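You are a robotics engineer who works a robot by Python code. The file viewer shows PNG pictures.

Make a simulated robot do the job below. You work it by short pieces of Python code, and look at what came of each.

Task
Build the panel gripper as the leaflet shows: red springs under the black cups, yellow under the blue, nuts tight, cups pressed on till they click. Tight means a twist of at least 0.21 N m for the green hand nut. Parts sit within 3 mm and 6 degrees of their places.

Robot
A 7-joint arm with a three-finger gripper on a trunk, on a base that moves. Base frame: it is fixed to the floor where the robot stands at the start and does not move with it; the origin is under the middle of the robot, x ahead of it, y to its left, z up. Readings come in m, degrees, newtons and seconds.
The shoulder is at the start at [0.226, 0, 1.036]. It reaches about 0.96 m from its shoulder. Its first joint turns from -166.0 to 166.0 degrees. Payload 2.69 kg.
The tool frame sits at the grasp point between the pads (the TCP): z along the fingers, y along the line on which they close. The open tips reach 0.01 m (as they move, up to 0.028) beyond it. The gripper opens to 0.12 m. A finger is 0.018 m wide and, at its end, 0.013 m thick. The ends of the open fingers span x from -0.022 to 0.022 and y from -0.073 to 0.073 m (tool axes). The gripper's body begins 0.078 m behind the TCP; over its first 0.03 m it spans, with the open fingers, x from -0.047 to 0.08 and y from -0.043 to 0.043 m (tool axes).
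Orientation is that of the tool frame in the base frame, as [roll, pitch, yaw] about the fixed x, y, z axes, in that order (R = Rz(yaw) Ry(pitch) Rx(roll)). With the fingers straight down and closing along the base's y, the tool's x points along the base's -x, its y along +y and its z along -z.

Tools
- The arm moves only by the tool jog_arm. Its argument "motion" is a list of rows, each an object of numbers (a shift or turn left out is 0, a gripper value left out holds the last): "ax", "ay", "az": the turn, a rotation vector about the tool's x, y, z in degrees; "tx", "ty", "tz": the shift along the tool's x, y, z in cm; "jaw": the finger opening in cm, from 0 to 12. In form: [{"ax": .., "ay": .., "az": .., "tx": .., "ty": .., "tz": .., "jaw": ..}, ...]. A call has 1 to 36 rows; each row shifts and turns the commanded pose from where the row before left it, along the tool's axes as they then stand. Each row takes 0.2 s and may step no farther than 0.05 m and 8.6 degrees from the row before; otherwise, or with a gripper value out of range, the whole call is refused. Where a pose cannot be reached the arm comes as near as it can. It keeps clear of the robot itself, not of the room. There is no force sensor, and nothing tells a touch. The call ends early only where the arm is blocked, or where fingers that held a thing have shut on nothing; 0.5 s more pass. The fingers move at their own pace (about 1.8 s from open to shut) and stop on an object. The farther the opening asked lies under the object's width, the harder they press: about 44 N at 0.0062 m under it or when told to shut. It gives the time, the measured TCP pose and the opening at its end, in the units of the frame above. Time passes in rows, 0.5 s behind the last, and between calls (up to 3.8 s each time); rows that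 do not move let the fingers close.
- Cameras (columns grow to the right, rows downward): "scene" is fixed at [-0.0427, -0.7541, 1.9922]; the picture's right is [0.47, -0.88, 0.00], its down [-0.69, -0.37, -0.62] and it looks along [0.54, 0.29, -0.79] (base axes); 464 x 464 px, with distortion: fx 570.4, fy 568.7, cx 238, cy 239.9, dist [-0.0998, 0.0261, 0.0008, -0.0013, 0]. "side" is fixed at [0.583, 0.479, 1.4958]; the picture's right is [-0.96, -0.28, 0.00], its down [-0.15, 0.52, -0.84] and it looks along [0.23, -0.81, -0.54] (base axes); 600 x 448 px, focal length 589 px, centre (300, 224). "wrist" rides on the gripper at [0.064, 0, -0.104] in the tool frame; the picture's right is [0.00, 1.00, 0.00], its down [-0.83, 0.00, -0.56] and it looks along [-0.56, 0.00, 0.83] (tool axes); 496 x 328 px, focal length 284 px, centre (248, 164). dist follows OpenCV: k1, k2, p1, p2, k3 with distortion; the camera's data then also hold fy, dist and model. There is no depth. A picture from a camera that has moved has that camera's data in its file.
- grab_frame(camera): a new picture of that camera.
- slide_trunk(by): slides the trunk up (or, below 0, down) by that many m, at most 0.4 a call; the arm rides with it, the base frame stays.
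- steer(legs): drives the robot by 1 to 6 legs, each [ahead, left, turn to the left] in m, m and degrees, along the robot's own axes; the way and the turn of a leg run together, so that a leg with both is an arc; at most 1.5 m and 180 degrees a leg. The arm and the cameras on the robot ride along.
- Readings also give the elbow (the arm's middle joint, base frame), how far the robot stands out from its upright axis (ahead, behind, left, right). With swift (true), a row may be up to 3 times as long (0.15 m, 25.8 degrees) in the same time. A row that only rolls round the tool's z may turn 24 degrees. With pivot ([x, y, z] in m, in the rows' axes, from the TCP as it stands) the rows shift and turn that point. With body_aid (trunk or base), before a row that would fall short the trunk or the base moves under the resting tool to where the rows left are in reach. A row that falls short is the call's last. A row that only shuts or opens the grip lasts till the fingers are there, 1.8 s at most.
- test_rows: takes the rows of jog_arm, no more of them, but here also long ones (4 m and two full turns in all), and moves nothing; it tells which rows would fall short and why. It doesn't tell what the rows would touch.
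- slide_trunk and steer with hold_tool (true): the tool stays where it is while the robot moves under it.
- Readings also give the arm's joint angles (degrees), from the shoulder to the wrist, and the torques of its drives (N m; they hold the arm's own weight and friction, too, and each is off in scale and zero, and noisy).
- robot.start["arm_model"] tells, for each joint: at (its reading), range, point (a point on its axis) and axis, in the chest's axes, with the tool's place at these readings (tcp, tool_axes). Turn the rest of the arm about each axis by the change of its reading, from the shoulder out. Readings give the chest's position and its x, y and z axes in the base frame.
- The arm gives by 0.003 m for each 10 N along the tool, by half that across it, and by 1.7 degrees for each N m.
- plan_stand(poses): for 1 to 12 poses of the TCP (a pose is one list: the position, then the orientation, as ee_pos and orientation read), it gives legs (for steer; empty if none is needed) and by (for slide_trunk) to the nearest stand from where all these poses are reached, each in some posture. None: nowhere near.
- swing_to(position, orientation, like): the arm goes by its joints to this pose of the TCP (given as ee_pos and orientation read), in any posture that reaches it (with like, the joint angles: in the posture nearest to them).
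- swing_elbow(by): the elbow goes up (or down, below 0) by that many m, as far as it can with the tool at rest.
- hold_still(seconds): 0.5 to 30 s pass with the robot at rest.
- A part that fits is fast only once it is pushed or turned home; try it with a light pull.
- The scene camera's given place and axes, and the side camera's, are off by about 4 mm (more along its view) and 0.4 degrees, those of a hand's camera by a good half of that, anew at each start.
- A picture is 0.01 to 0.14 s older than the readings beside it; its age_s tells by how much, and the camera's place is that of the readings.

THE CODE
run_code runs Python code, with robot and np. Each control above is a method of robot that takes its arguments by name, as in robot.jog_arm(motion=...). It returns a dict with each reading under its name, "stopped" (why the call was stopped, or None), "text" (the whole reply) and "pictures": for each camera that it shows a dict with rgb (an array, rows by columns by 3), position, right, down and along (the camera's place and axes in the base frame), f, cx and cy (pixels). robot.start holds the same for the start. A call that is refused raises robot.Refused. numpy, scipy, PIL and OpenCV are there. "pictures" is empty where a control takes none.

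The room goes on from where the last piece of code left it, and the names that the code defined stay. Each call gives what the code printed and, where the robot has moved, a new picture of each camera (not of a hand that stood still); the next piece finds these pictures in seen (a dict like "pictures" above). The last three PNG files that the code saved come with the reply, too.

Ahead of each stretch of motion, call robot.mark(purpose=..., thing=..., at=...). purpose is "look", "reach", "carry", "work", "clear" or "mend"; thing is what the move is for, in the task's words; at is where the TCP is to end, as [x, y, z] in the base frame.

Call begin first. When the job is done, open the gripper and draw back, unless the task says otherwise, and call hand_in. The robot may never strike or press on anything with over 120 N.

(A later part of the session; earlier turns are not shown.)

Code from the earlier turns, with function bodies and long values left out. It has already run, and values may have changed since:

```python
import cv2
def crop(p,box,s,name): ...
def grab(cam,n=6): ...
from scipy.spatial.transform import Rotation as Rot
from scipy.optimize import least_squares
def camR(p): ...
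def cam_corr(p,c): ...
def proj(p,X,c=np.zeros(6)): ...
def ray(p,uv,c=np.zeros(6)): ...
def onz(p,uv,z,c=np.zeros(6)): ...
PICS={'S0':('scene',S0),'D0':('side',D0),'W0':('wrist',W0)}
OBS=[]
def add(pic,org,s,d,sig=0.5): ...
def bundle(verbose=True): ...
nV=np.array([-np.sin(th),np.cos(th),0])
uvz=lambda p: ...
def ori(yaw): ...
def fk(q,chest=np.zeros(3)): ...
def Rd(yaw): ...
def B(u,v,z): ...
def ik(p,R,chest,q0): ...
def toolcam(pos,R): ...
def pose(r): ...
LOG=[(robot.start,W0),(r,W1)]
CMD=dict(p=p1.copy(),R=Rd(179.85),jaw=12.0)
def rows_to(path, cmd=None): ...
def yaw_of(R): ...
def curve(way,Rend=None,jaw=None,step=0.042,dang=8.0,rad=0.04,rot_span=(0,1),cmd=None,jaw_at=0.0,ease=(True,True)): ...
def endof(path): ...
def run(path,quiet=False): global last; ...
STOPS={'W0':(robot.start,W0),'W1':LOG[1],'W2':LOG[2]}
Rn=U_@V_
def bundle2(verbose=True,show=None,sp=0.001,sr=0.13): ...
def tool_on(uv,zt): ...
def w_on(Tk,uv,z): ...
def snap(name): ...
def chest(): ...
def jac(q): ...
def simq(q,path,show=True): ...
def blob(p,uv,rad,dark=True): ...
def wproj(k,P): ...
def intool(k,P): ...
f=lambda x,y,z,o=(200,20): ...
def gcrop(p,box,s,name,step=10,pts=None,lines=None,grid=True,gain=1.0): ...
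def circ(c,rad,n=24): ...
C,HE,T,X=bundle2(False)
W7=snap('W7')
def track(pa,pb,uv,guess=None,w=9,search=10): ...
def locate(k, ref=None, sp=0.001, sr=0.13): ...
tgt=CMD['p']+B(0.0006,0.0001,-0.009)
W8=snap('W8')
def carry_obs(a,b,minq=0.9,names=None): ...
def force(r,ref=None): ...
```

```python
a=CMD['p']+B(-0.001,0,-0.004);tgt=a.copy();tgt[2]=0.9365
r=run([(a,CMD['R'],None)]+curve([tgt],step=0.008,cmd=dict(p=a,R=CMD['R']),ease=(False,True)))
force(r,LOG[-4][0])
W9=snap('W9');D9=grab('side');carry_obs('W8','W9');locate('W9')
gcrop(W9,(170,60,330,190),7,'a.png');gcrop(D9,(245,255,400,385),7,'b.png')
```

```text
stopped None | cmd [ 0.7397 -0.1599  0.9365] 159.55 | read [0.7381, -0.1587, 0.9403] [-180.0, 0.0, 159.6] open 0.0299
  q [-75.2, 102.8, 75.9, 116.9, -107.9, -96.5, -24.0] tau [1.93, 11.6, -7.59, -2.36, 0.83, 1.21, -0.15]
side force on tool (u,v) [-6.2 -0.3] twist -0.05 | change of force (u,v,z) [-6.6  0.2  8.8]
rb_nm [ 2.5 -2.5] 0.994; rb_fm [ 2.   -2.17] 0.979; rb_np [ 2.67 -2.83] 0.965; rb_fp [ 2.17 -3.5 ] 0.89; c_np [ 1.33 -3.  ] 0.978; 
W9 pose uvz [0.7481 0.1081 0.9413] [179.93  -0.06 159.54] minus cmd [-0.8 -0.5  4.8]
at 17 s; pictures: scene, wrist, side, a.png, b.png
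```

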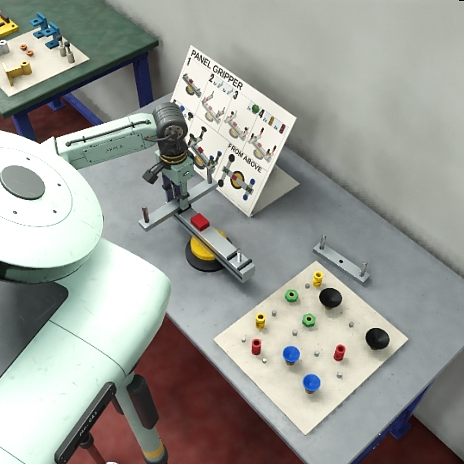

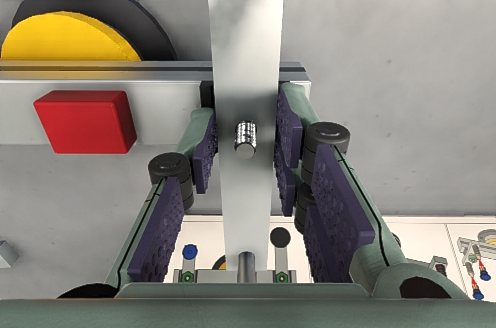

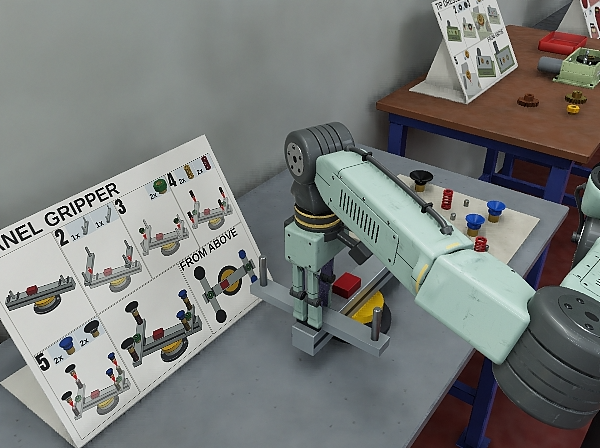

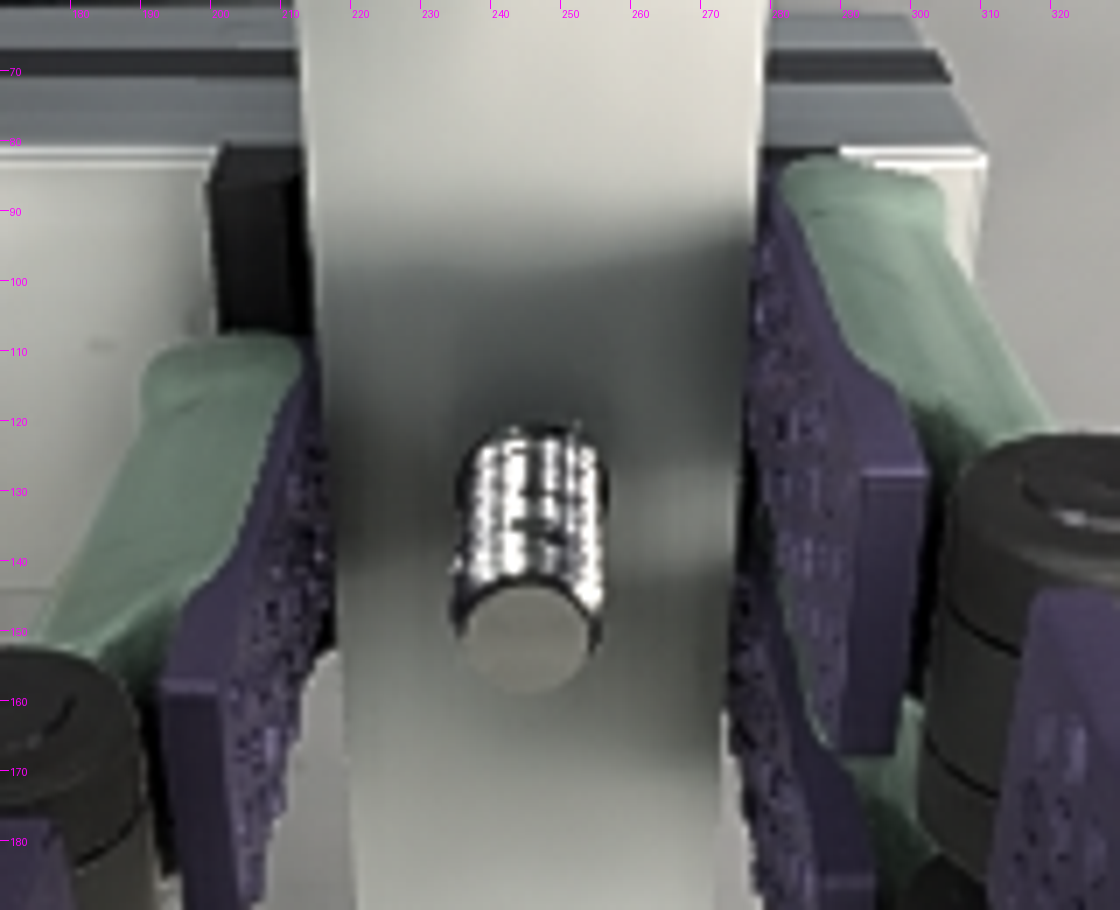

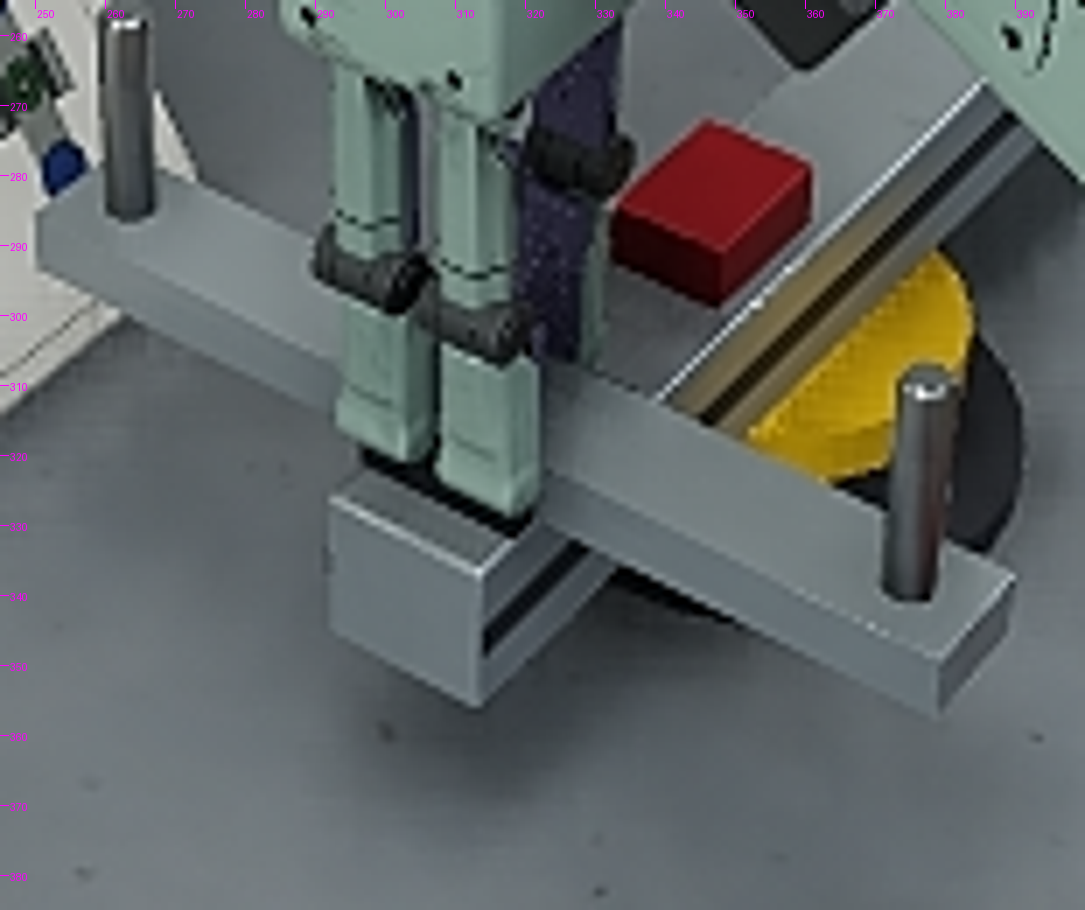

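```python
def on_plane(o,d,n,c): return o+d*(c-o@n)/(d@n)
sd=lambda x,y,org=(245,255),s=7:ray(D9,(org[0]+x/s,org[1]+y/s),C['side'])
add('W9',(170,60),7,dict(sA=(527,638)));add('W8',(190,50),8,dict(sA=(448,622)))
C,HE,T,X=bundle2(show=['sA','c_np','rb_nm','lh'])
for q in [(936,661),(938,716),(36,214),(38,267)]: print(uvz(on_plane(*sd(*q),nV,0.1233)))
for q in [(480,574),(480,709),(330,499)]: print('beam',uvz(on_plane(*sd(*q),nV,uvz(X['c_np'])[1])))
print(intool('W9',X['sA']),uvz(X['sA']),T['W9'][0])
```

```text
HE [  67.199     0.7594 -107.4444] [-0.3592  0.0596 -0.1007] sd [0.37 0.31 0.53] [0.13 0.1  0.08] fing [0.0446 0.1622 0.039  0.0467] rms 0.48
W0 true-read [-1.1 -0.2  0.8] [-0.02 -0.03  0.07] true-cam [ 1.26 -0.31 -0.38 -0.03 -0.   -0.07]
W1 true-read [-0.5 -0.1  0. ] [ 0.02 -0.01  0.07] true-cam [ 0.17  0.11 -0.24  0.03  0.06 -0.08]
W2 true-read [-0.7 -1.4 -0.4] [-0.07 -0.   -0.04] true-cam [ 0.01  1.06 -0.23  0.06 -0.01  0.03]
W3 true-read [-0.1 -0.7 -0.6] [ 0.11 -0.04  0.  ] true-cam [ 0.84  1.8   0.76 -0.11  0.01 -0.01]
W4 true-read [-0.4 -0.1  0.1] [0.02 0.01 0.  ] true-cam [ 0.11 -0.11  0.22  0.    0.01 -0.01]
W5 true-read [-0.2  0.1  0.2] [ 0.01 -0.01  0.06] true-cam [ 0.92 -0.72 -0.83  0.01 -0.02 -0.02]
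W6 true-read [-0.7 -0.2 -0.3] [-0.03 -0.07  0.04] true-cam [ 0.23 -0.52  0.08 -0.02  0.09 -0.01]
W7 true-read [ 0.   1.3 -0.6] [ 0.    0.01 -0.04] true-cam [ 0.12 -0.1   0.    0.02 -0.01  0.05]
W8 true-read [-0.6 -0.2 -0.1] [-0.01  0.01 -0.02] true-cam [ 1.06  0.29  0.16  0.02 -0.06  0.06]
W9 true-read [ 0.6 -1.3  0.8] [ 0.03  0.03 -0.04] true-cam [-0.72  1.73  0.65 -0.04 -0.02  0.01]
c_np [ 0.7322 -0.1214  0.901 ] [0.6 0.5 1.2] {'S0': 0.6, 'D0': 0.4, 'W5': 0.3, 'W6': 0.2, 'W7': 0.0, 'W8': 0.1, 'W9': 0.3}
lh [ 0.9443 -0.5432  0.8345] [0.5 0.7 1.3] {'S0': 0.2, 'D0': 0.2, 'W1': 0.1, 'W2': 0.2, 'W3': 0.1, 'W4': 0.2}
rb_nm [ 0.6888 -0.2508  0.9185] [0.4 0.6 1. ] {'S0': 0.3, 'D0': 0.5, 'W0': 0.2, 'W5': 0.2, 'W6': 0.3, 'W7': 0.2, 'W8': 0.2, 'W9': 0.2}
sA [ 0.7392 -0.1604  0.938 ] [0.7 0.5 1.2] {'S0': 0.6, 'D0': 1.4, 'W5': 0.7, 'W8': 0.3, 'W9': 0.4}
[0.6332 0.1233 0.9178]
[0.6316 0.1233 0.9037]
[0.8635 0.1233 0.9195]
[0.8638 0.1233 0.9041]
beam [0.7288 0.1421 0.9012]
beam [0.7283 0.1421 0.8627]
beam [0.7675 0.1421 0.9007]
[-0.0006 -0.0002  0.0031] [0.7486 0.1079 0.938 ] [ 0.7387 -0.16    0.9411]
at 17 s; pictures: none, as the robot has not moved
```

```python
r=run([(CMD['p']+B(-0.0014,0,0),CMD['R'],None)])
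force(r,LOG[-5][0])
W10=snap('W10');carry_obs('W9','W10');locate('W10')
D10=grab('side');gcrop(D10,(280,295,340,350),16,'b.png',gain=1.3)
```

```text
stopped None | cmd [ 0.7384 -0.1594  0.9365] 159.55 | read [0.738, -0.1586, 0.9403] [180.0, 0.1, 159.5] open 0.0299
  q [-75.3, 102.8, 75.8, 117.1, -107.9, -96.4, -23.9] tau [0.36, 11.69, -5.94, -1.53, 0.33, -0.15, -0.06]
side force on tool (u,v) [-0.7 -0.6] twist 0.04 | change of force (u,v,z) [-1.1 -0.2 10.1]
rb_nm [ 2.5 -3. ] 0.998; rb_fm [ 2.   -2.67] 0.998; rb_np [ 2.5  -2.83] 0.998; c_np [ 2.   -2.67] 0.993; sA [ 2.17 -2.67] 0.976; 
W10 pose uvz [0.748  0.1082 0.9411] [-179.98    0.1   159.49] minus cmd [ 0.5 -0.5  4.6]
at 18 s; pictures: scene, wrist, side, b.png
```

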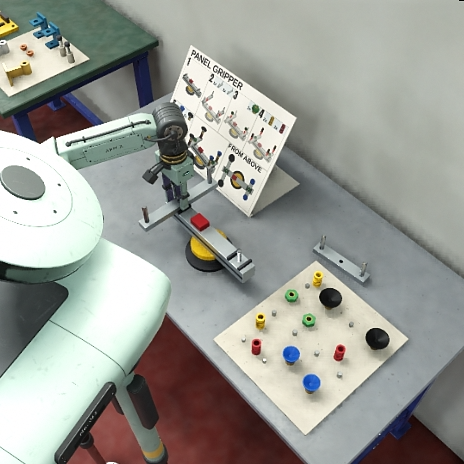

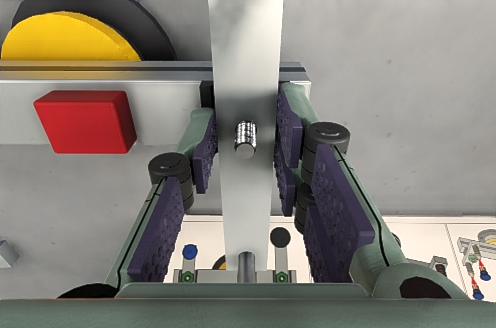

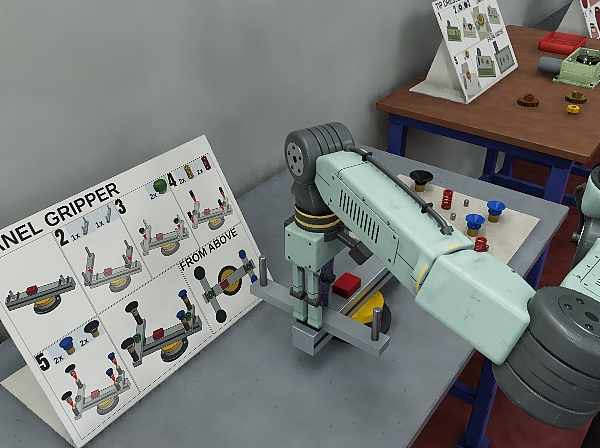

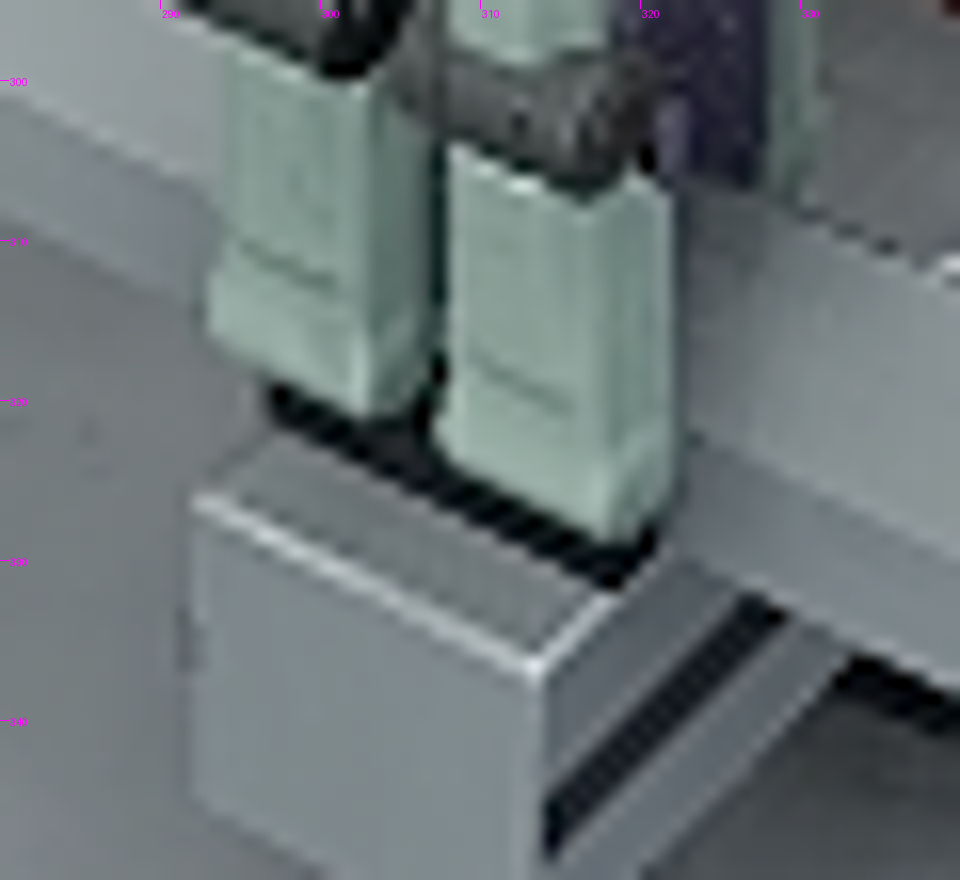

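```python
yawS=np.degrees(np.arctan2(*(X['spp']-X['spm'])[1::-1]));print(yawS,np.degrees(np.arctan2(*(X['s_np']-X['s_nm'])[1::-1])))
a=CMD['p']+[0,0,0.004]
pre=[(a,CMD['R'],None),(a,CMD['R'],4.4)]
c=uvz(a)
path=pre+curve([B(c[0],c[1],1.04),X['sh']*[1,1,0]+[0,0,1.0],X['sh']*[1,1,0]+[0,0,0.885]],Rd(yawS),rad=0.06,rot_span=(0.12,0.85),cmd=endof(pre))
o=simq(last['joint angles'],path)
for (q,e),p in zip(o,path): print(uvz(p[0]),q.round(0),e)
```

```text
75.74862618345556 76.37610069406185
sim q [ -9.3  98.9  87.6  84.3 -98.6 -93.2  28.8] elbow uvz [0.7354 0.0182 1.095 ] min z 1.095
[0.7475 0.1086 0.9405] [ -75.  103.   76.  117. -108.  -96.  -24.] [0.4081 0.2233 1.1256]
[0.7475 0.1086 0.9405] [ -75.  103.   76.  117. -108.  -96.  -24.] [0.4081 0.2233 1.1256]
[0.7475 0.1086 0.9563] [ -75.  104.   74.  116. -109.  -97.  -24.] [0.4088 0.2213 1.1331]
[0.7475 0.1086 0.9879] [ -75.  106.   71.  114. -112. -100.  -23.] [0.4106 0.2169 1.148 ]
[0.7541 0.0979 1.0241] [ -73.  109.   68.  111. -116. -103.  -21.] [0.4234 0.2106 1.1653]
[0.7733 0.0663 1.0349] [ -67.  110.   67.  109. -117. -103.  -18.] [0.454  0.2053 1.1722]
[0.7939 0.0327 1.0317] [ -62.  110.   68.  109. -116. -103.  -16.] [0.4867 0.199  1.1729]
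[ 0.8144 -0.0009  1.028 ] [ -56.  110.   69.  108. -116. -102.  -13.] [0.5202 0.1892 1.1728]
[ 0.8349 -0.0345  1.0243] [ -50.  110.   71.  106. -115. -102.   -9.] [0.5537 0.1757 1.1721]
[ 0.8554 -0.0681  1.0206] [ -44.  110.   72.  104. -114. -101.   -5.] [0.5866 0.1585 1.1706]
[ 0.8759 -0.1017  1.0169] [ -37.  110.   74.  101. -113. -101.    0.] [0.6179 0.1376 1.1683]
[ 0.8964 -0.1353  1.0132] [ -31.  109.   75.   97. -111. -101.    5.] [0.6472 0.1134 1.1653]
[ 0.9169 -0.1689  1.0096] [ -24.  109.   77.   92. -110. -101.   12.] [0.6739 0.0859 1.1616]
[ 0.9374 -0.2025  1.0059] [ -18.  108.   79.   87. -108. -102.   18.] [0.6976 0.0552 1.1576]
[ 0.957  -0.2346  0.9952] [ -12.  107.   81.   82. -106. -101.   26.] [0.7178 0.0246 1.1499]
[ 0.9687 -0.2538  0.9639] [  -9.  105.   83.   80. -103.  -99.   30.] [0.7301 0.01   1.1331]
[ 0.97   -0.256   0.9245] [  -9.  102.   85.   82. -101.  -96.   30.] [0.7334 0.0138 1.1142]
[ 0.97   -0.256   0.8982] [ -9. 100.  87.  84. -99. -94.  29.] [0.7348 0.017  1.1014]
[ 0.97  -0.256  0.885] [ -9.  99.  88.  84. -99. -93.  29.] [0.7354 0.0182 1.095 ]
at 18 s; pictures: none, as the robot has not moved
```

```python
def go(path,purpose,thing,at=None,quiet=False):
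    robot.mark(purpose=purpose,thing=thing,at=[float(x) for x in (path[-1][0] if at is None else at)])
    return run(path,quiet)
r=go(pre+curve([B(c[0],c[1],1.0)],cmd=endof(pre),ease=(True,False)),'clear','long cross bar')
path=curve([B(c[0]+0.01,c[1]-0.016,1.04),X['sh']*[1,1,0]+[0,0,1.0],X['sh']*[1,1,0]+[0,0,0.885]],Rd(yawS+0.2),rad=0.06,rot_span=(0.05,0.85))
r=go(path,'reach','short cross bar',at=X['sh']+[0,0,0.022])
W11=snap('W11');D11=grab('side');S11=grab('scene')
gcrop(D11,(245,255,400,385),7,'b.png');gcrop(W11,(0,0,330,290),4,'a.png');gcrop(S11,(130,165,230,240),10,'c.png')
```

```text
stopped None | cmd [ 0.7384 -0.1594  1.    ] 159.55 | read [0.7409, -0.1589, 0.9998] [180.0, 0.1, 159.5] open 0.0435
  q [-74.7, 107.1, 70.1, 112.2, -113.7, -100.9, -22.5] tau [1.56, 13.42, -8.59, -2.79, 0.13, -0.11, -0.11]
stopped None | cmd [ 0.8195 -0.5788  0.885 ] 75.95 | read [0.8218, -0.579, 0.8842] [179.9, 0.1, 76.1] open 0.0435
  q [-9.4, 98.6, 87.0, 84.0, -98.3, -93.8, 28.7] tau [0.38, 18.59, -9.91, -0.91, 0.17, -0.12, -0.13]
at 23 s; pictures: scene, wrist, side, b.png, a.png, c.png
```

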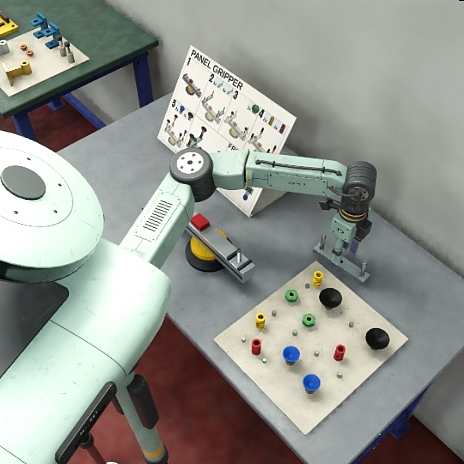

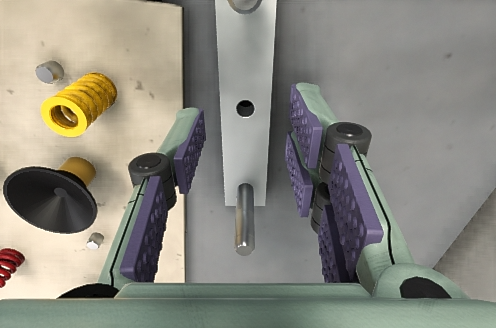

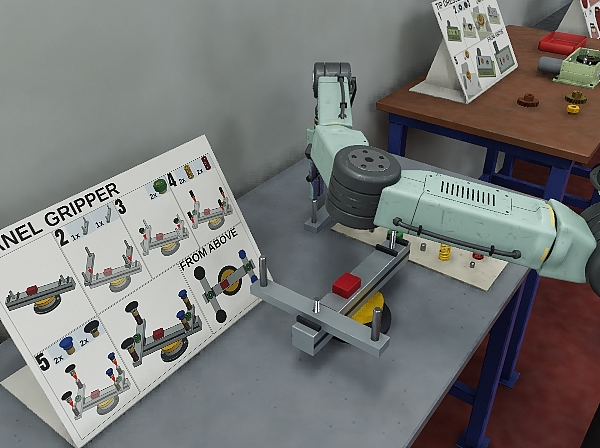

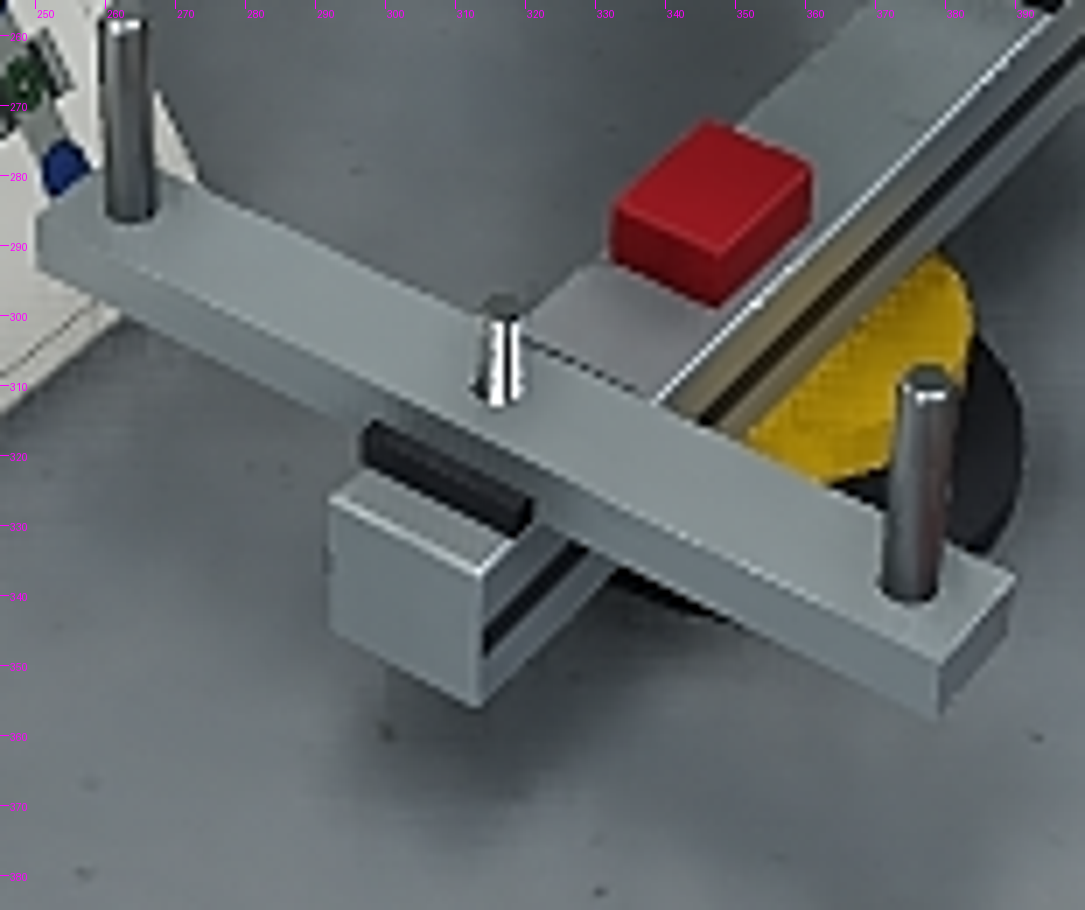

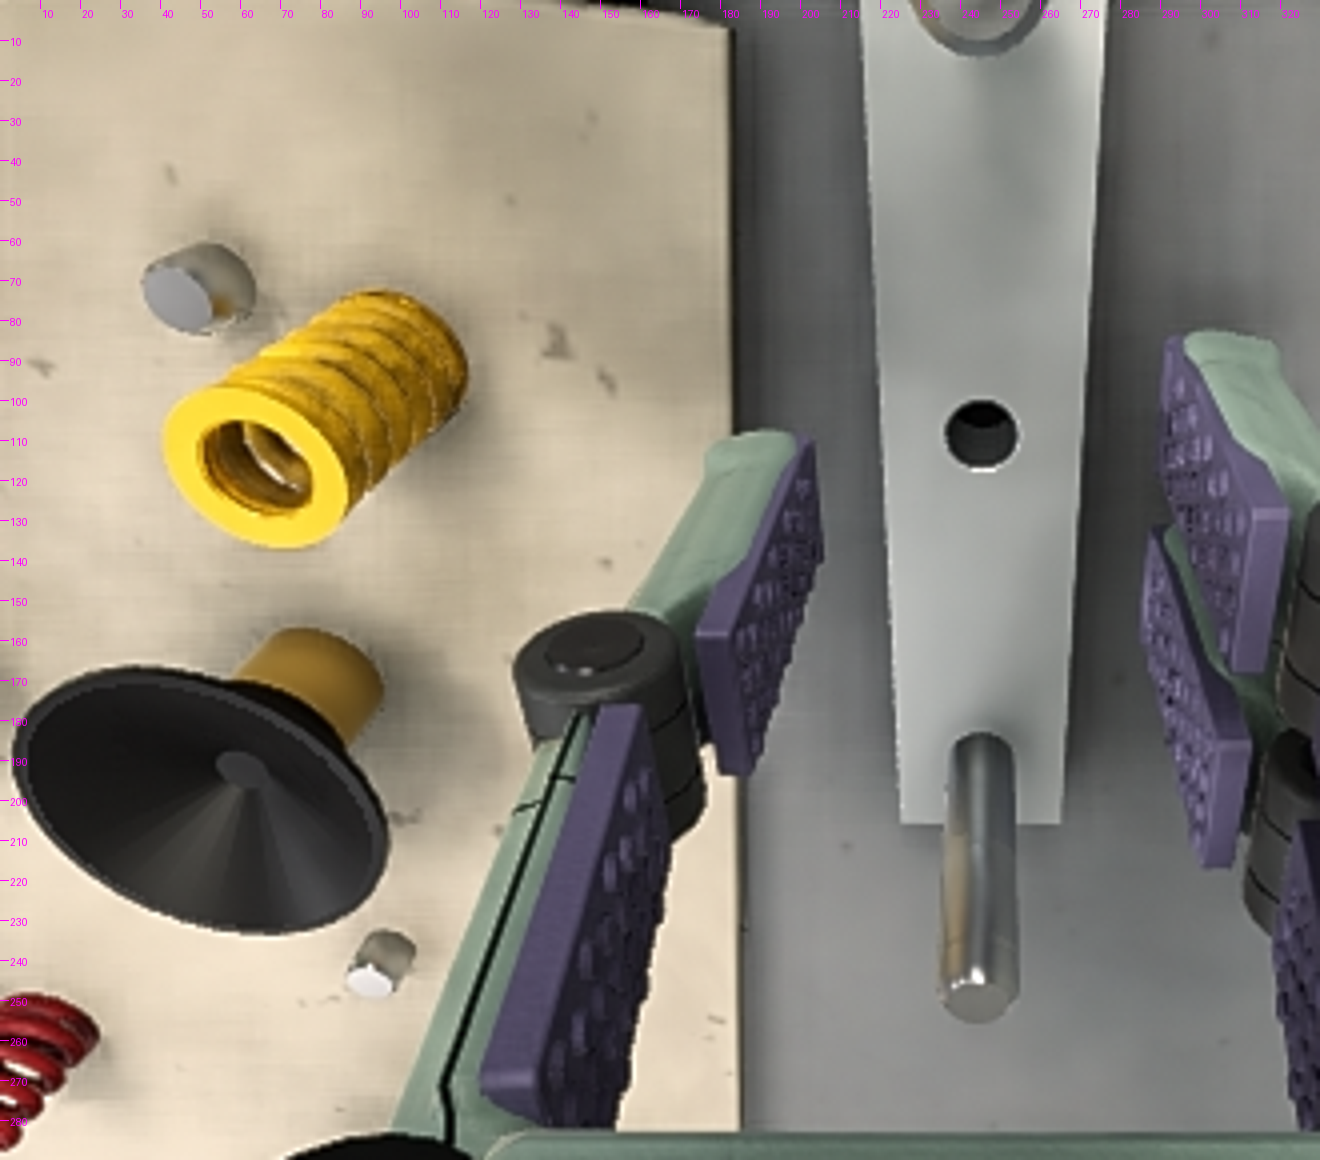

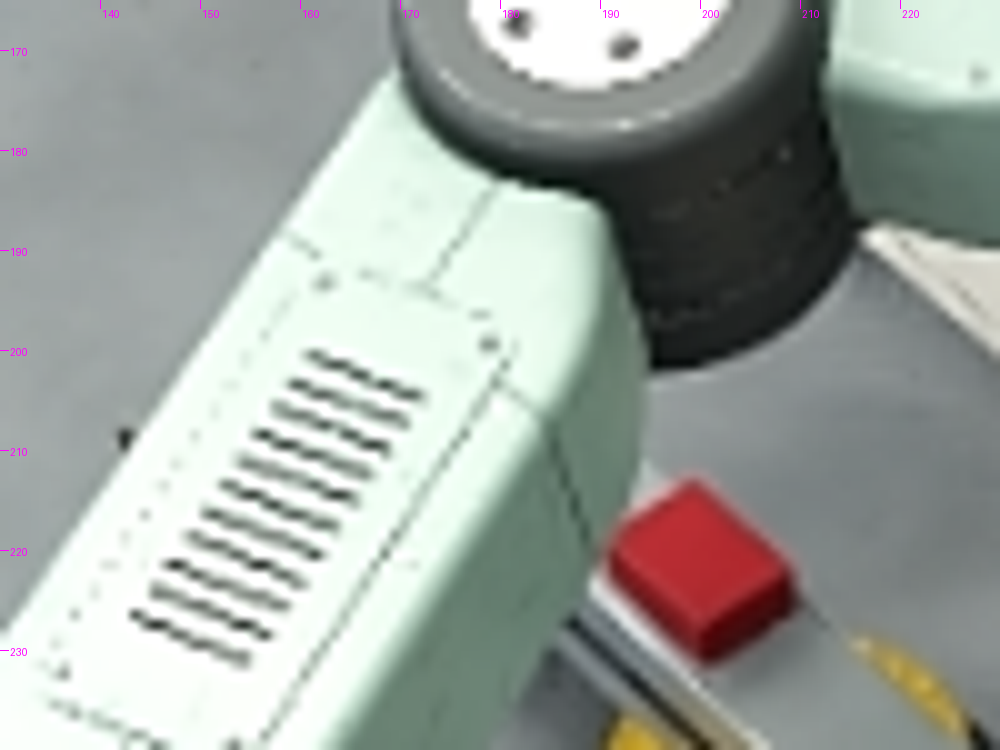

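```python
def drop(pic,name): OBS[:]=[o for o in OBS if not(o[0]==pic and o[1]==name)]
def forget(*ks):
    for k in ks: OBS[:]=[o for o in OBS if o[0]!=k];STOPS.pop(k,None);PICS.pop(k,None);T.pop(k,None)
forget('W10')
drop('D0','sA');drop('S0','sA');add('D0',(245,255),7,dict(sA=(503,304),pAf=(124,16),pAn=(930,378)))
add('W11',(0,0),4,dict(y1=(257,467),m1=(732,28),sh=(981,435),spm=(978,1003),s_nm=(901,824)))
Wu=LOG[-2][1];PICS['Wu']=('wrist',Wu);STOPS['Wu']=LOG[-2]
gcrop(Wu,(70,0,330,280),4.5,'a.png')
```

```text
at 23 s; pictures: a.png
```

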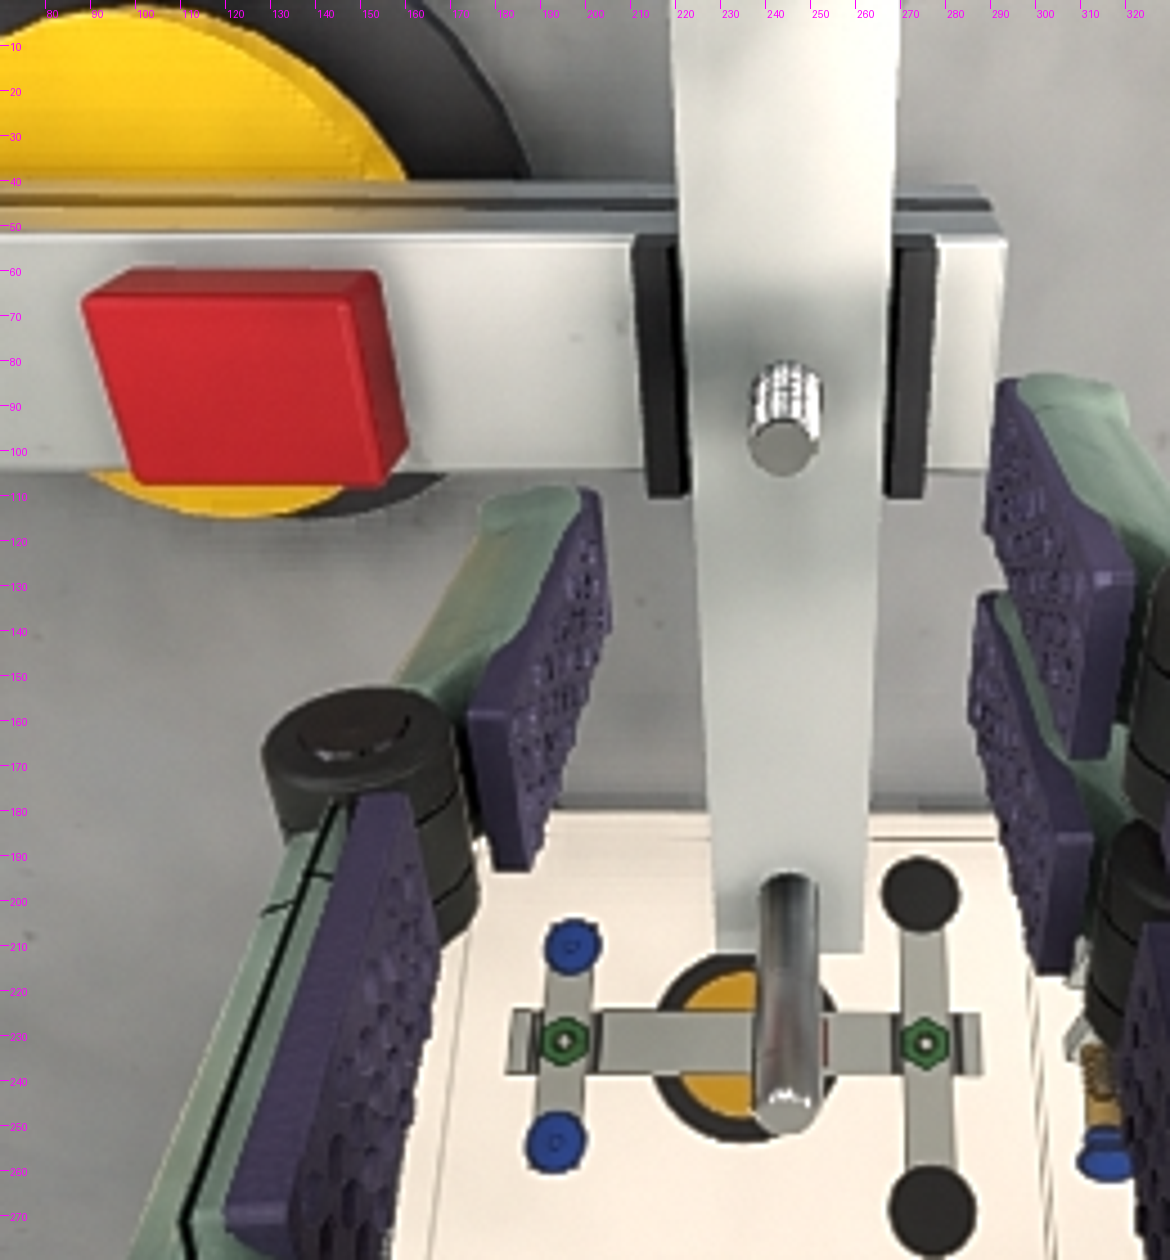

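```python
add('Wu',(70,0),4.5,dict(sA=(782,448),pAf=(789,1117),c_np=(1007,236),rb_nm=(80,299),rb_fm=(135,486),rb_np=(345,299),rb_fp=(383,487),A_fp=(862,953)))
add('D0',(245,255),7,dict(A_fp=(36,215)))
import time;t0=time.time()
C,HE,T,X=bundle2(show=['sh','sA','pAf','A_fp','y1','m1','spm','spp','c_np','sB','n1','n2']);print(time.time()-t0)
for k in ['sA','pAf','A_fp','sh']: print(k,uvz(X[k]))
print(intool('W11',X['sh']),T['W11'][0],yaw_of(T['W11'][1]))
zt=X['sh'][2];a=w_on(T['W11'],((862+1106)/8,2),zt);b=w_on(T['W11'],((901+1061)/8,206),zt);print('yaw bar',np.degrees(np.arctan2(*(a-b)[1::-1])))
print('width',np.linalg.norm(w_on(T['W11'],(901/4,206),zt)-w_on(T['W11'],(1061/4,206),zt)))
gcrop(W11,(0,55,130,245),6,'a.png',pts=wproj('W11',np.r_[circ(X['y1'],0.011),circ(X['y1'],0.0062),circ(X['y1']*[1,1,0]+[0,0,0.824],0.011),circ(X['k1'],0.026),circ(X['k1']*[1,1,0]+[0,0,0.824],0.011)]))
```

```text
HE [  67.1114    0.8567 -107.5429] [-0.312   0.0241 -0.1097] sd [0.35 0.29 0.52] [0.12 0.1  0.08] fing [0.0433 0.1736 0.0299 0.0437] rms 0.49
W0 true-read [-1.  -0.2  0.7] [-0.03 -0.04  0.07] true-cam [ 1.39 -0.36 -0.32 -0.06 -0.01 -0.08]
W1 true-read [-0.4 -0.2  0.1] [ 0.02 -0.03  0.07] true-cam [ 0.22  0.03 -0.07  0.01  0.04 -0.09]
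W2 true-read [-0.6 -1.6 -0.5] [-0.08 -0.01 -0.03] true-cam [ 0.04  0.85 -0.15  0.05  0.    0.03]
W3 true-read [ 0.  -0.8 -0.7] [ 0.1  -0.05  0.01] true-cam [ 0.86  1.65  0.8  -0.11  0.01 -0.01]
W4 true-read [-0.3 -0.3 -0. ] [ 0.02 -0.    0.01] true-cam [ 0.15 -0.23  0.29  0.    0.02 -0.01]
W5 true-read [-0.2  0.4  0.3] [ 0.01 -0.01  0.08] true-cam [ 0.97 -0.46 -0.54 -0.01 -0.01 -0.02]
W6 true-read [-0.5 -0.1 -0.4] [-0.02 -0.08  0.05] true-cam [ 0.36 -0.45  0.16 -0.03  0.08 -0.01]
W7 true-read [ 0.2  1.4 -0.7] [ 0.02  0.   -0.03] true-cam [ 0.24 -0.03  0.08  0.02 -0.01  0.05]
W8 true-read [-0.5 -0.2 -0.2] [ 0.01 -0.   -0.  ] true-cam [ 1.17  0.3   0.15  0.03 -0.06  0.07]
W9 true-read [ 0.7 -1.3  0.6] [ 0.07  0.03 -0.03] true-cam [-0.58  1.71  0.68 -0.02 -0.02  0.01]
W11 true-read [-1.6  0.2  0. ] [ 0.07  0.06 -0.01] true-cam [ 0.9   0.69 -0.45  0.   -0.1   0.07]
Wu true-read [-0.9  0.2  0.8] [-0.05  0.02 -0.08] true-cam [-0.35 -1.42 -0.57 -0.02  0.02 -0.07]
A_fp [ 0.8523 -0.1866  0.9177] [1.2 0.8 1.4] {'D0': 0.2, 'Wu': 0.1}
c_np [ 0.7324 -0.1212  0.9007] [0.5 0.4 1.2] {'S0': 0.5, 'D0': 0.2, 'W5': 0.2, 'W6': 0.2, 'W7': 0.1, 'W8': 0.2, 'W9': 0.3, 'Wu': 0.2}
m1 [ 0.8005 -0.5206  0.8234] [0.6 0.5 1.1] {'S0': 0.2, 'D0': 0.4, 'W0': 0.4, 'W1': 0.7, 'W11': 0.2}
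n1 [ 0.6651 -0.5128  0.8446] [1.7 0.8 2.1] {'S0': 0.1, 'W0': 0.0, 'W1': 0.1}
n2 [ 0.6225 -0.5768  0.8454] [0.9 0.7 1.3] {'S0': 0.1, 'D0': 0.5, 'W0': 0.3, 'W1': 0.0}
pAf [ 0.8325 -0.1944  0.9717] [1.2 0.8 1.2] {'D0': 0.2, 'Wu': 0.1}
sA [ 0.7382 -0.1601  0.9399] [0.6 0.4 1.1] {'D0': 0.0, 'W5': 0.1, 'W8': 0.4, 'W9': 0.1, 'Wu': 0.3}
sB [ 0.6574 -0.3748  0.9389] [0.9 0.8 1.1] {'S0': 1.0, 'D0': 0.1, 'W0': 0.5}
sh [ 0.8194 -0.579   0.8339] [0.5 0.5 0.9] {'S0': 0.1, 'D0': 0.3, 'W0': 0.3, 'W1': 0.4, 'W2': 0.2, 'W3': 0.1, 'W4': 0.2, 'W5': 0.1, 'W11': 0.1}
spm [ 0.804  -0.6398  0.8866] [0.6 0.8 1. ] {'S0': 0.8, 'D0': 0.1, 'W1': 0.3, 'W11': 0.3}
spp [ 0.8338 -0.5193  0.8871] [0.8 0.6 0.9] {'S0': 0.8, 'D0': 0.6, 'W1': 0.5, 'W2': 0.2}
y1 [ 0.7351 -0.5499  0.863 ] [0.7 0.5 0.9] {'S0': 0.2, 'D0': 0.4, 'W0': 0.2, 'W1': 0.3, 'W11': 0.2}
3.577033519744873
sA [0.7476 0.108  0.9399]
pAf [0.848  0.1087 0.9717]
A_fp [0.8638 0.1229 0.9177]
sh [ 0.9701 -0.2562  0.8339]
[-0.0003 -0.0007  0.0503] [ 0.8202 -0.5788  0.8842] 76.09101200774683
yaw bar 75.72732176915979
width 0.029832000030864725
at 23 s; pictures: a.png
```

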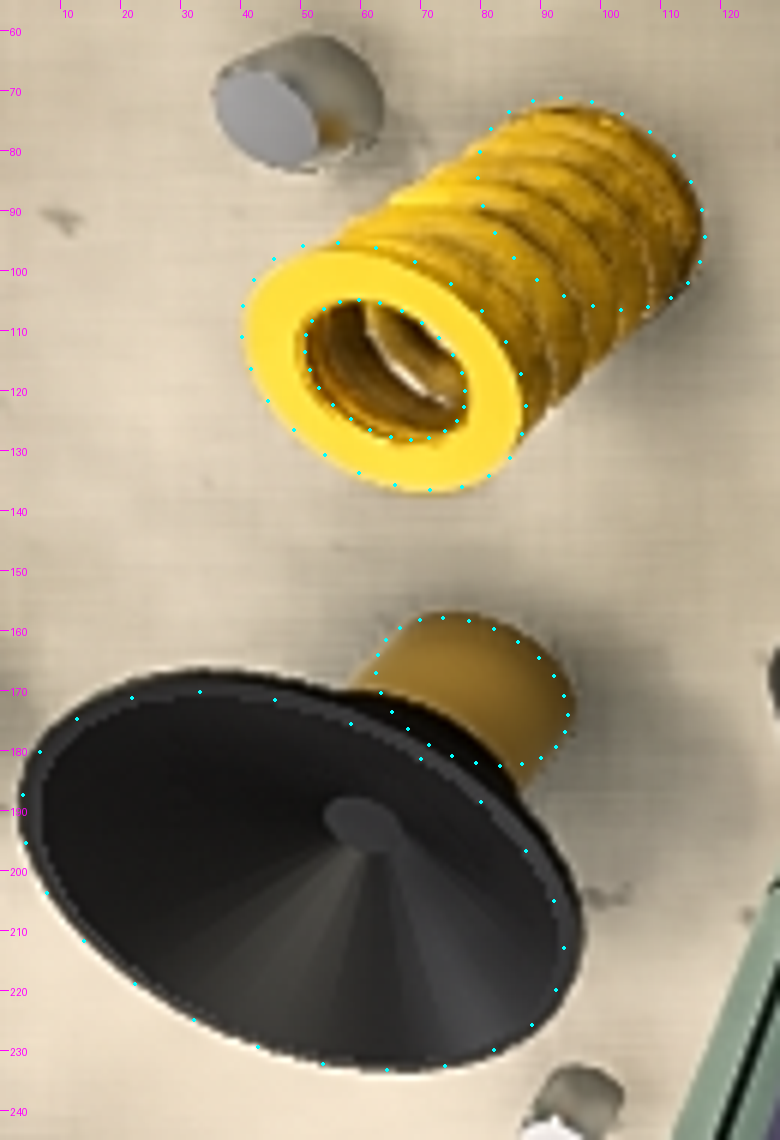

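```python
tgt=CMD['p']+CMD['R']@np.array([-0.0003,-0.0003,0.0278])
path=curve([tgt],Rd(yaw_of(CMD['R'])-0.3),step=0.02)
path+=[(tgt,path[-1][1],2.3)]
r=run(path)
W12=snap('W12');print(blob(W12,(246,130),14))
gcrop(W12,(150,60,350,290),4,'a.png')
uB,vB,_=uvz(X['sB']);c=uvz(CMD['p'])
path=curve([B(c[0],c[1],0.985),B(0.79,-0.24,1.005),B(0.7472,vB-0.056,0.99)],Rd(159.55),rad=0.08,rot_span=(0.15,0.95),step=0.038)
print(len(path),uB,vB);o=simq(last['joint angles'],path)
for (q,e),p in zip(o,path): print(uvz(p[0]),round(yaw_of(p[1])),q.round(0),e)
```

```text
stopped None | cmd [ 0.8191 -0.579   0.8572] 75.65 | read [0.8189, -0.5794, 0.8575] [-179.9, 0.1, 75.6] open 0.03
  q [-9.6, 97.0, 89.4, 85.0, -97.0, -91.1, 28.7] tau [0.8, 19.12, -10.0, -0.7, 0.1, -0.22, -0.1]
[245.9825 128.0775]
15 0.7469267255418084 -0.12151371290421394
sim q [ -43.3  116.2   69.4  125.9 -122.8  -89.8  -66.9] elbow uvz [0.5788 0.1422 1.2074] min z 1.087
[ 0.9698 -0.2563  0.868 ] 76 [ -9.  98.  89.  85. -98. -92.  29.] [0.7355 0.0189 1.0868]
[ 0.9698 -0.2563  0.8895] 76 [ -9.  99.  87.  84. -99. -94.  29.] [0.7345 0.0171 1.0973]
[ 0.9698 -0.2563  0.9165] 77 [  -9.  101.   86.   83. -101.  -95.   28.] [0.733  0.0142 1.1108]
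[ 0.9669 -0.2561  0.9432] 85 [  -9.  104.   85.   82. -103.  -97.   20.] [0.7301 0.0124 1.1258]
[ 0.9543 -0.2549  0.9667] 93 [ -10.  106.   83.   84. -105.  -98.   11.] [0.7237 0.0169 1.1403]
[ 0.9329 -0.253   0.9825] 101 [ -12.  108.   82.   88. -108.  -99.    1.] [0.7141 0.0277 1.1526]
[ 0.9075 -0.2507  0.991 ] 109 [ -15.  109.   80.   93. -110.  -98.  -10.] [0.703  0.0409 1.1627]
[ 0.881  -0.2483  0.9949] 117 [ -18.  111.   79.   98. -112.  -97.  -21.] [0.6909 0.054  1.1717]
[ 0.8543 -0.2455  0.9977] 125 [ -21.  112.   78.  104. -115.  -96.  -31.] [0.6779 0.066  1.1812]
[ 0.8279 -0.2409  0.9999] 133 [ -25.  114.   76.  109. -117.  -94.  -41.] [0.6631 0.0781 1.1911]
[ 0.8022 -0.233   1.0009] 141 [ -28.  115.   74.  114. -119.  -93.  -51.] [0.6457 0.0912 1.2006]
[ 0.7789 -0.2197  0.9997] 149 [ -33.  117.   73.  118. -121.  -91.  -59.] [0.6249 0.1065 1.208 ]
[ 0.7621 -0.1993  0.9952] 157 [ -38.  117.   71.  122. -123.  -90.  -66.] [0.6011 0.124  1.2114]
[ 0.7522 -0.1848  0.9917] 160 [ -42.  117.   70.  125. -123.  -90.  -67.] [0.5858 0.136  1.2099]
[ 0.7472 -0.1775  0.99  ] 160 [ -43.  116.   69.  126. -123.  -90.  -67.] [0.5788 0.1422 1.2074]
at 25 s; pictures: scene, wrist, side, a.png
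```

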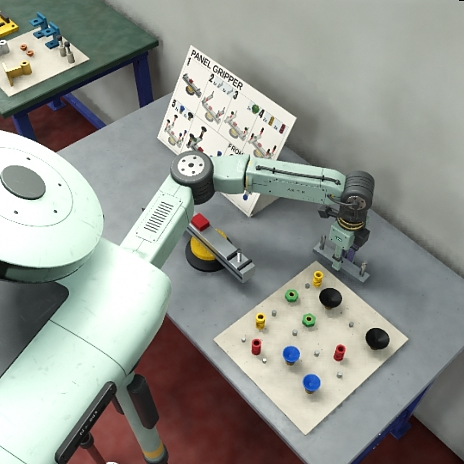

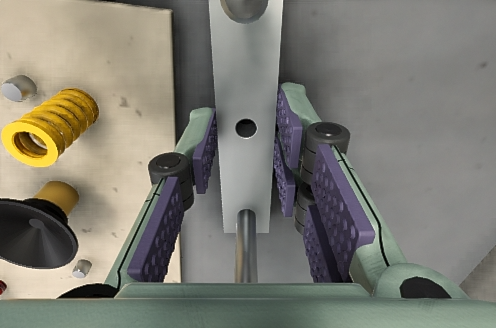

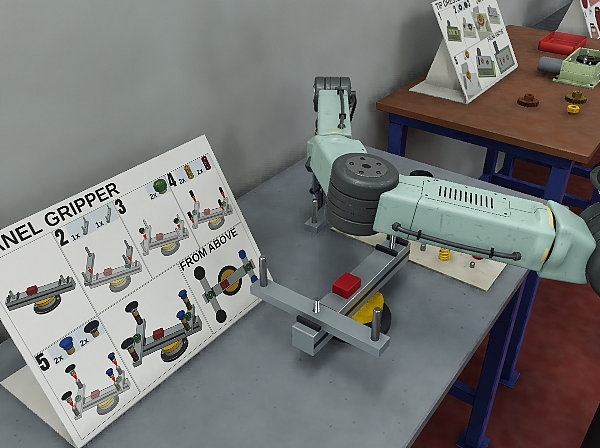

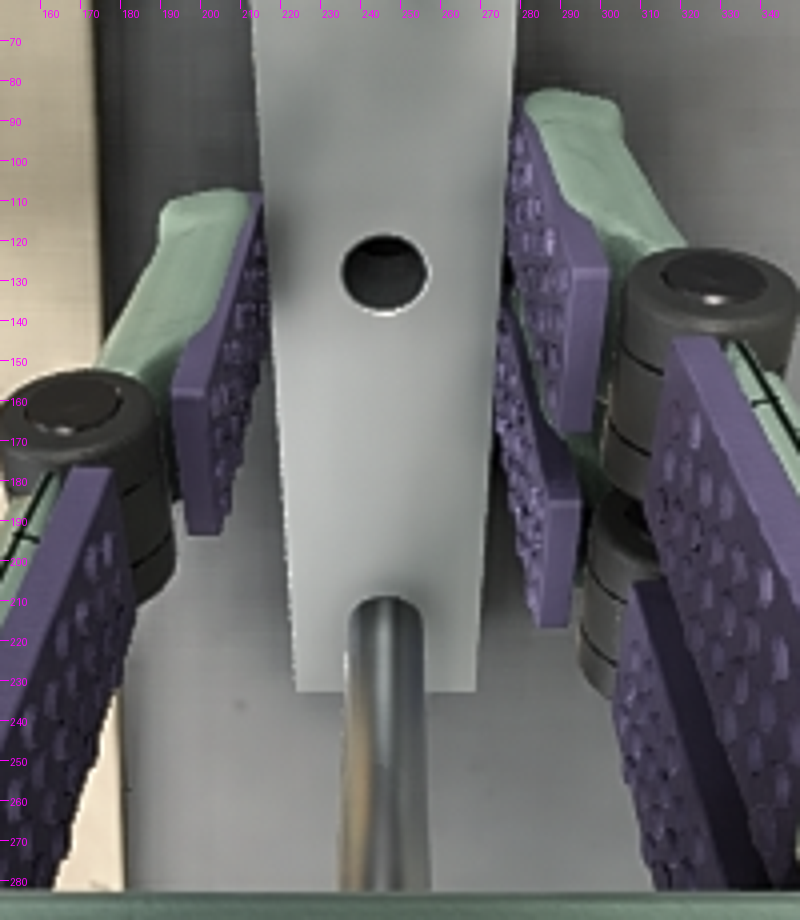

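```python
r=go([(CMD['p']+[0,0,0.004],CMD['R'],None)]+path,'carry','short cross bar',at=[X['sB'][0],X['sB'][1],0.941])
W13=snap('W13');print(blob(W13,(246,130),14));locate('W13')
gcrop(W13,(230,20,430,180),6,'a.png',pts=wproj('W13',[X['sB'],X['c_nm'],X['c_fm']]));gcrop(W13,(0,0,230,200),5,'b.png',pts=wproj('W13',[X[k] for k in ['n1','n2','y1','y2','r1','r2','k1','k2','b1','b2']]))
```

```text
stopped None | cmd [ 0.6381 -0.4274  0.99  ] 159.55 | read [0.6372, -0.4256, 0.9901] [-179.8, 0.0, 159.7] open 0.03
  q [-40.4, 108.7, 66.1, 126.0, -119.3, -96.9, -71.3] tau [0.96, 11.39, -8.61, -3.96, 0.1, -0.2, -0.08]
[245.6831 129.8075]
W13 pose uvz [ 0.7454 -0.1767  0.9899] [-179.83    0.04  159.66] minus cmd [-1.8  0.9 -0.1]
at 29 s; pictures: scene, wrist, side, a.png, b.png
```

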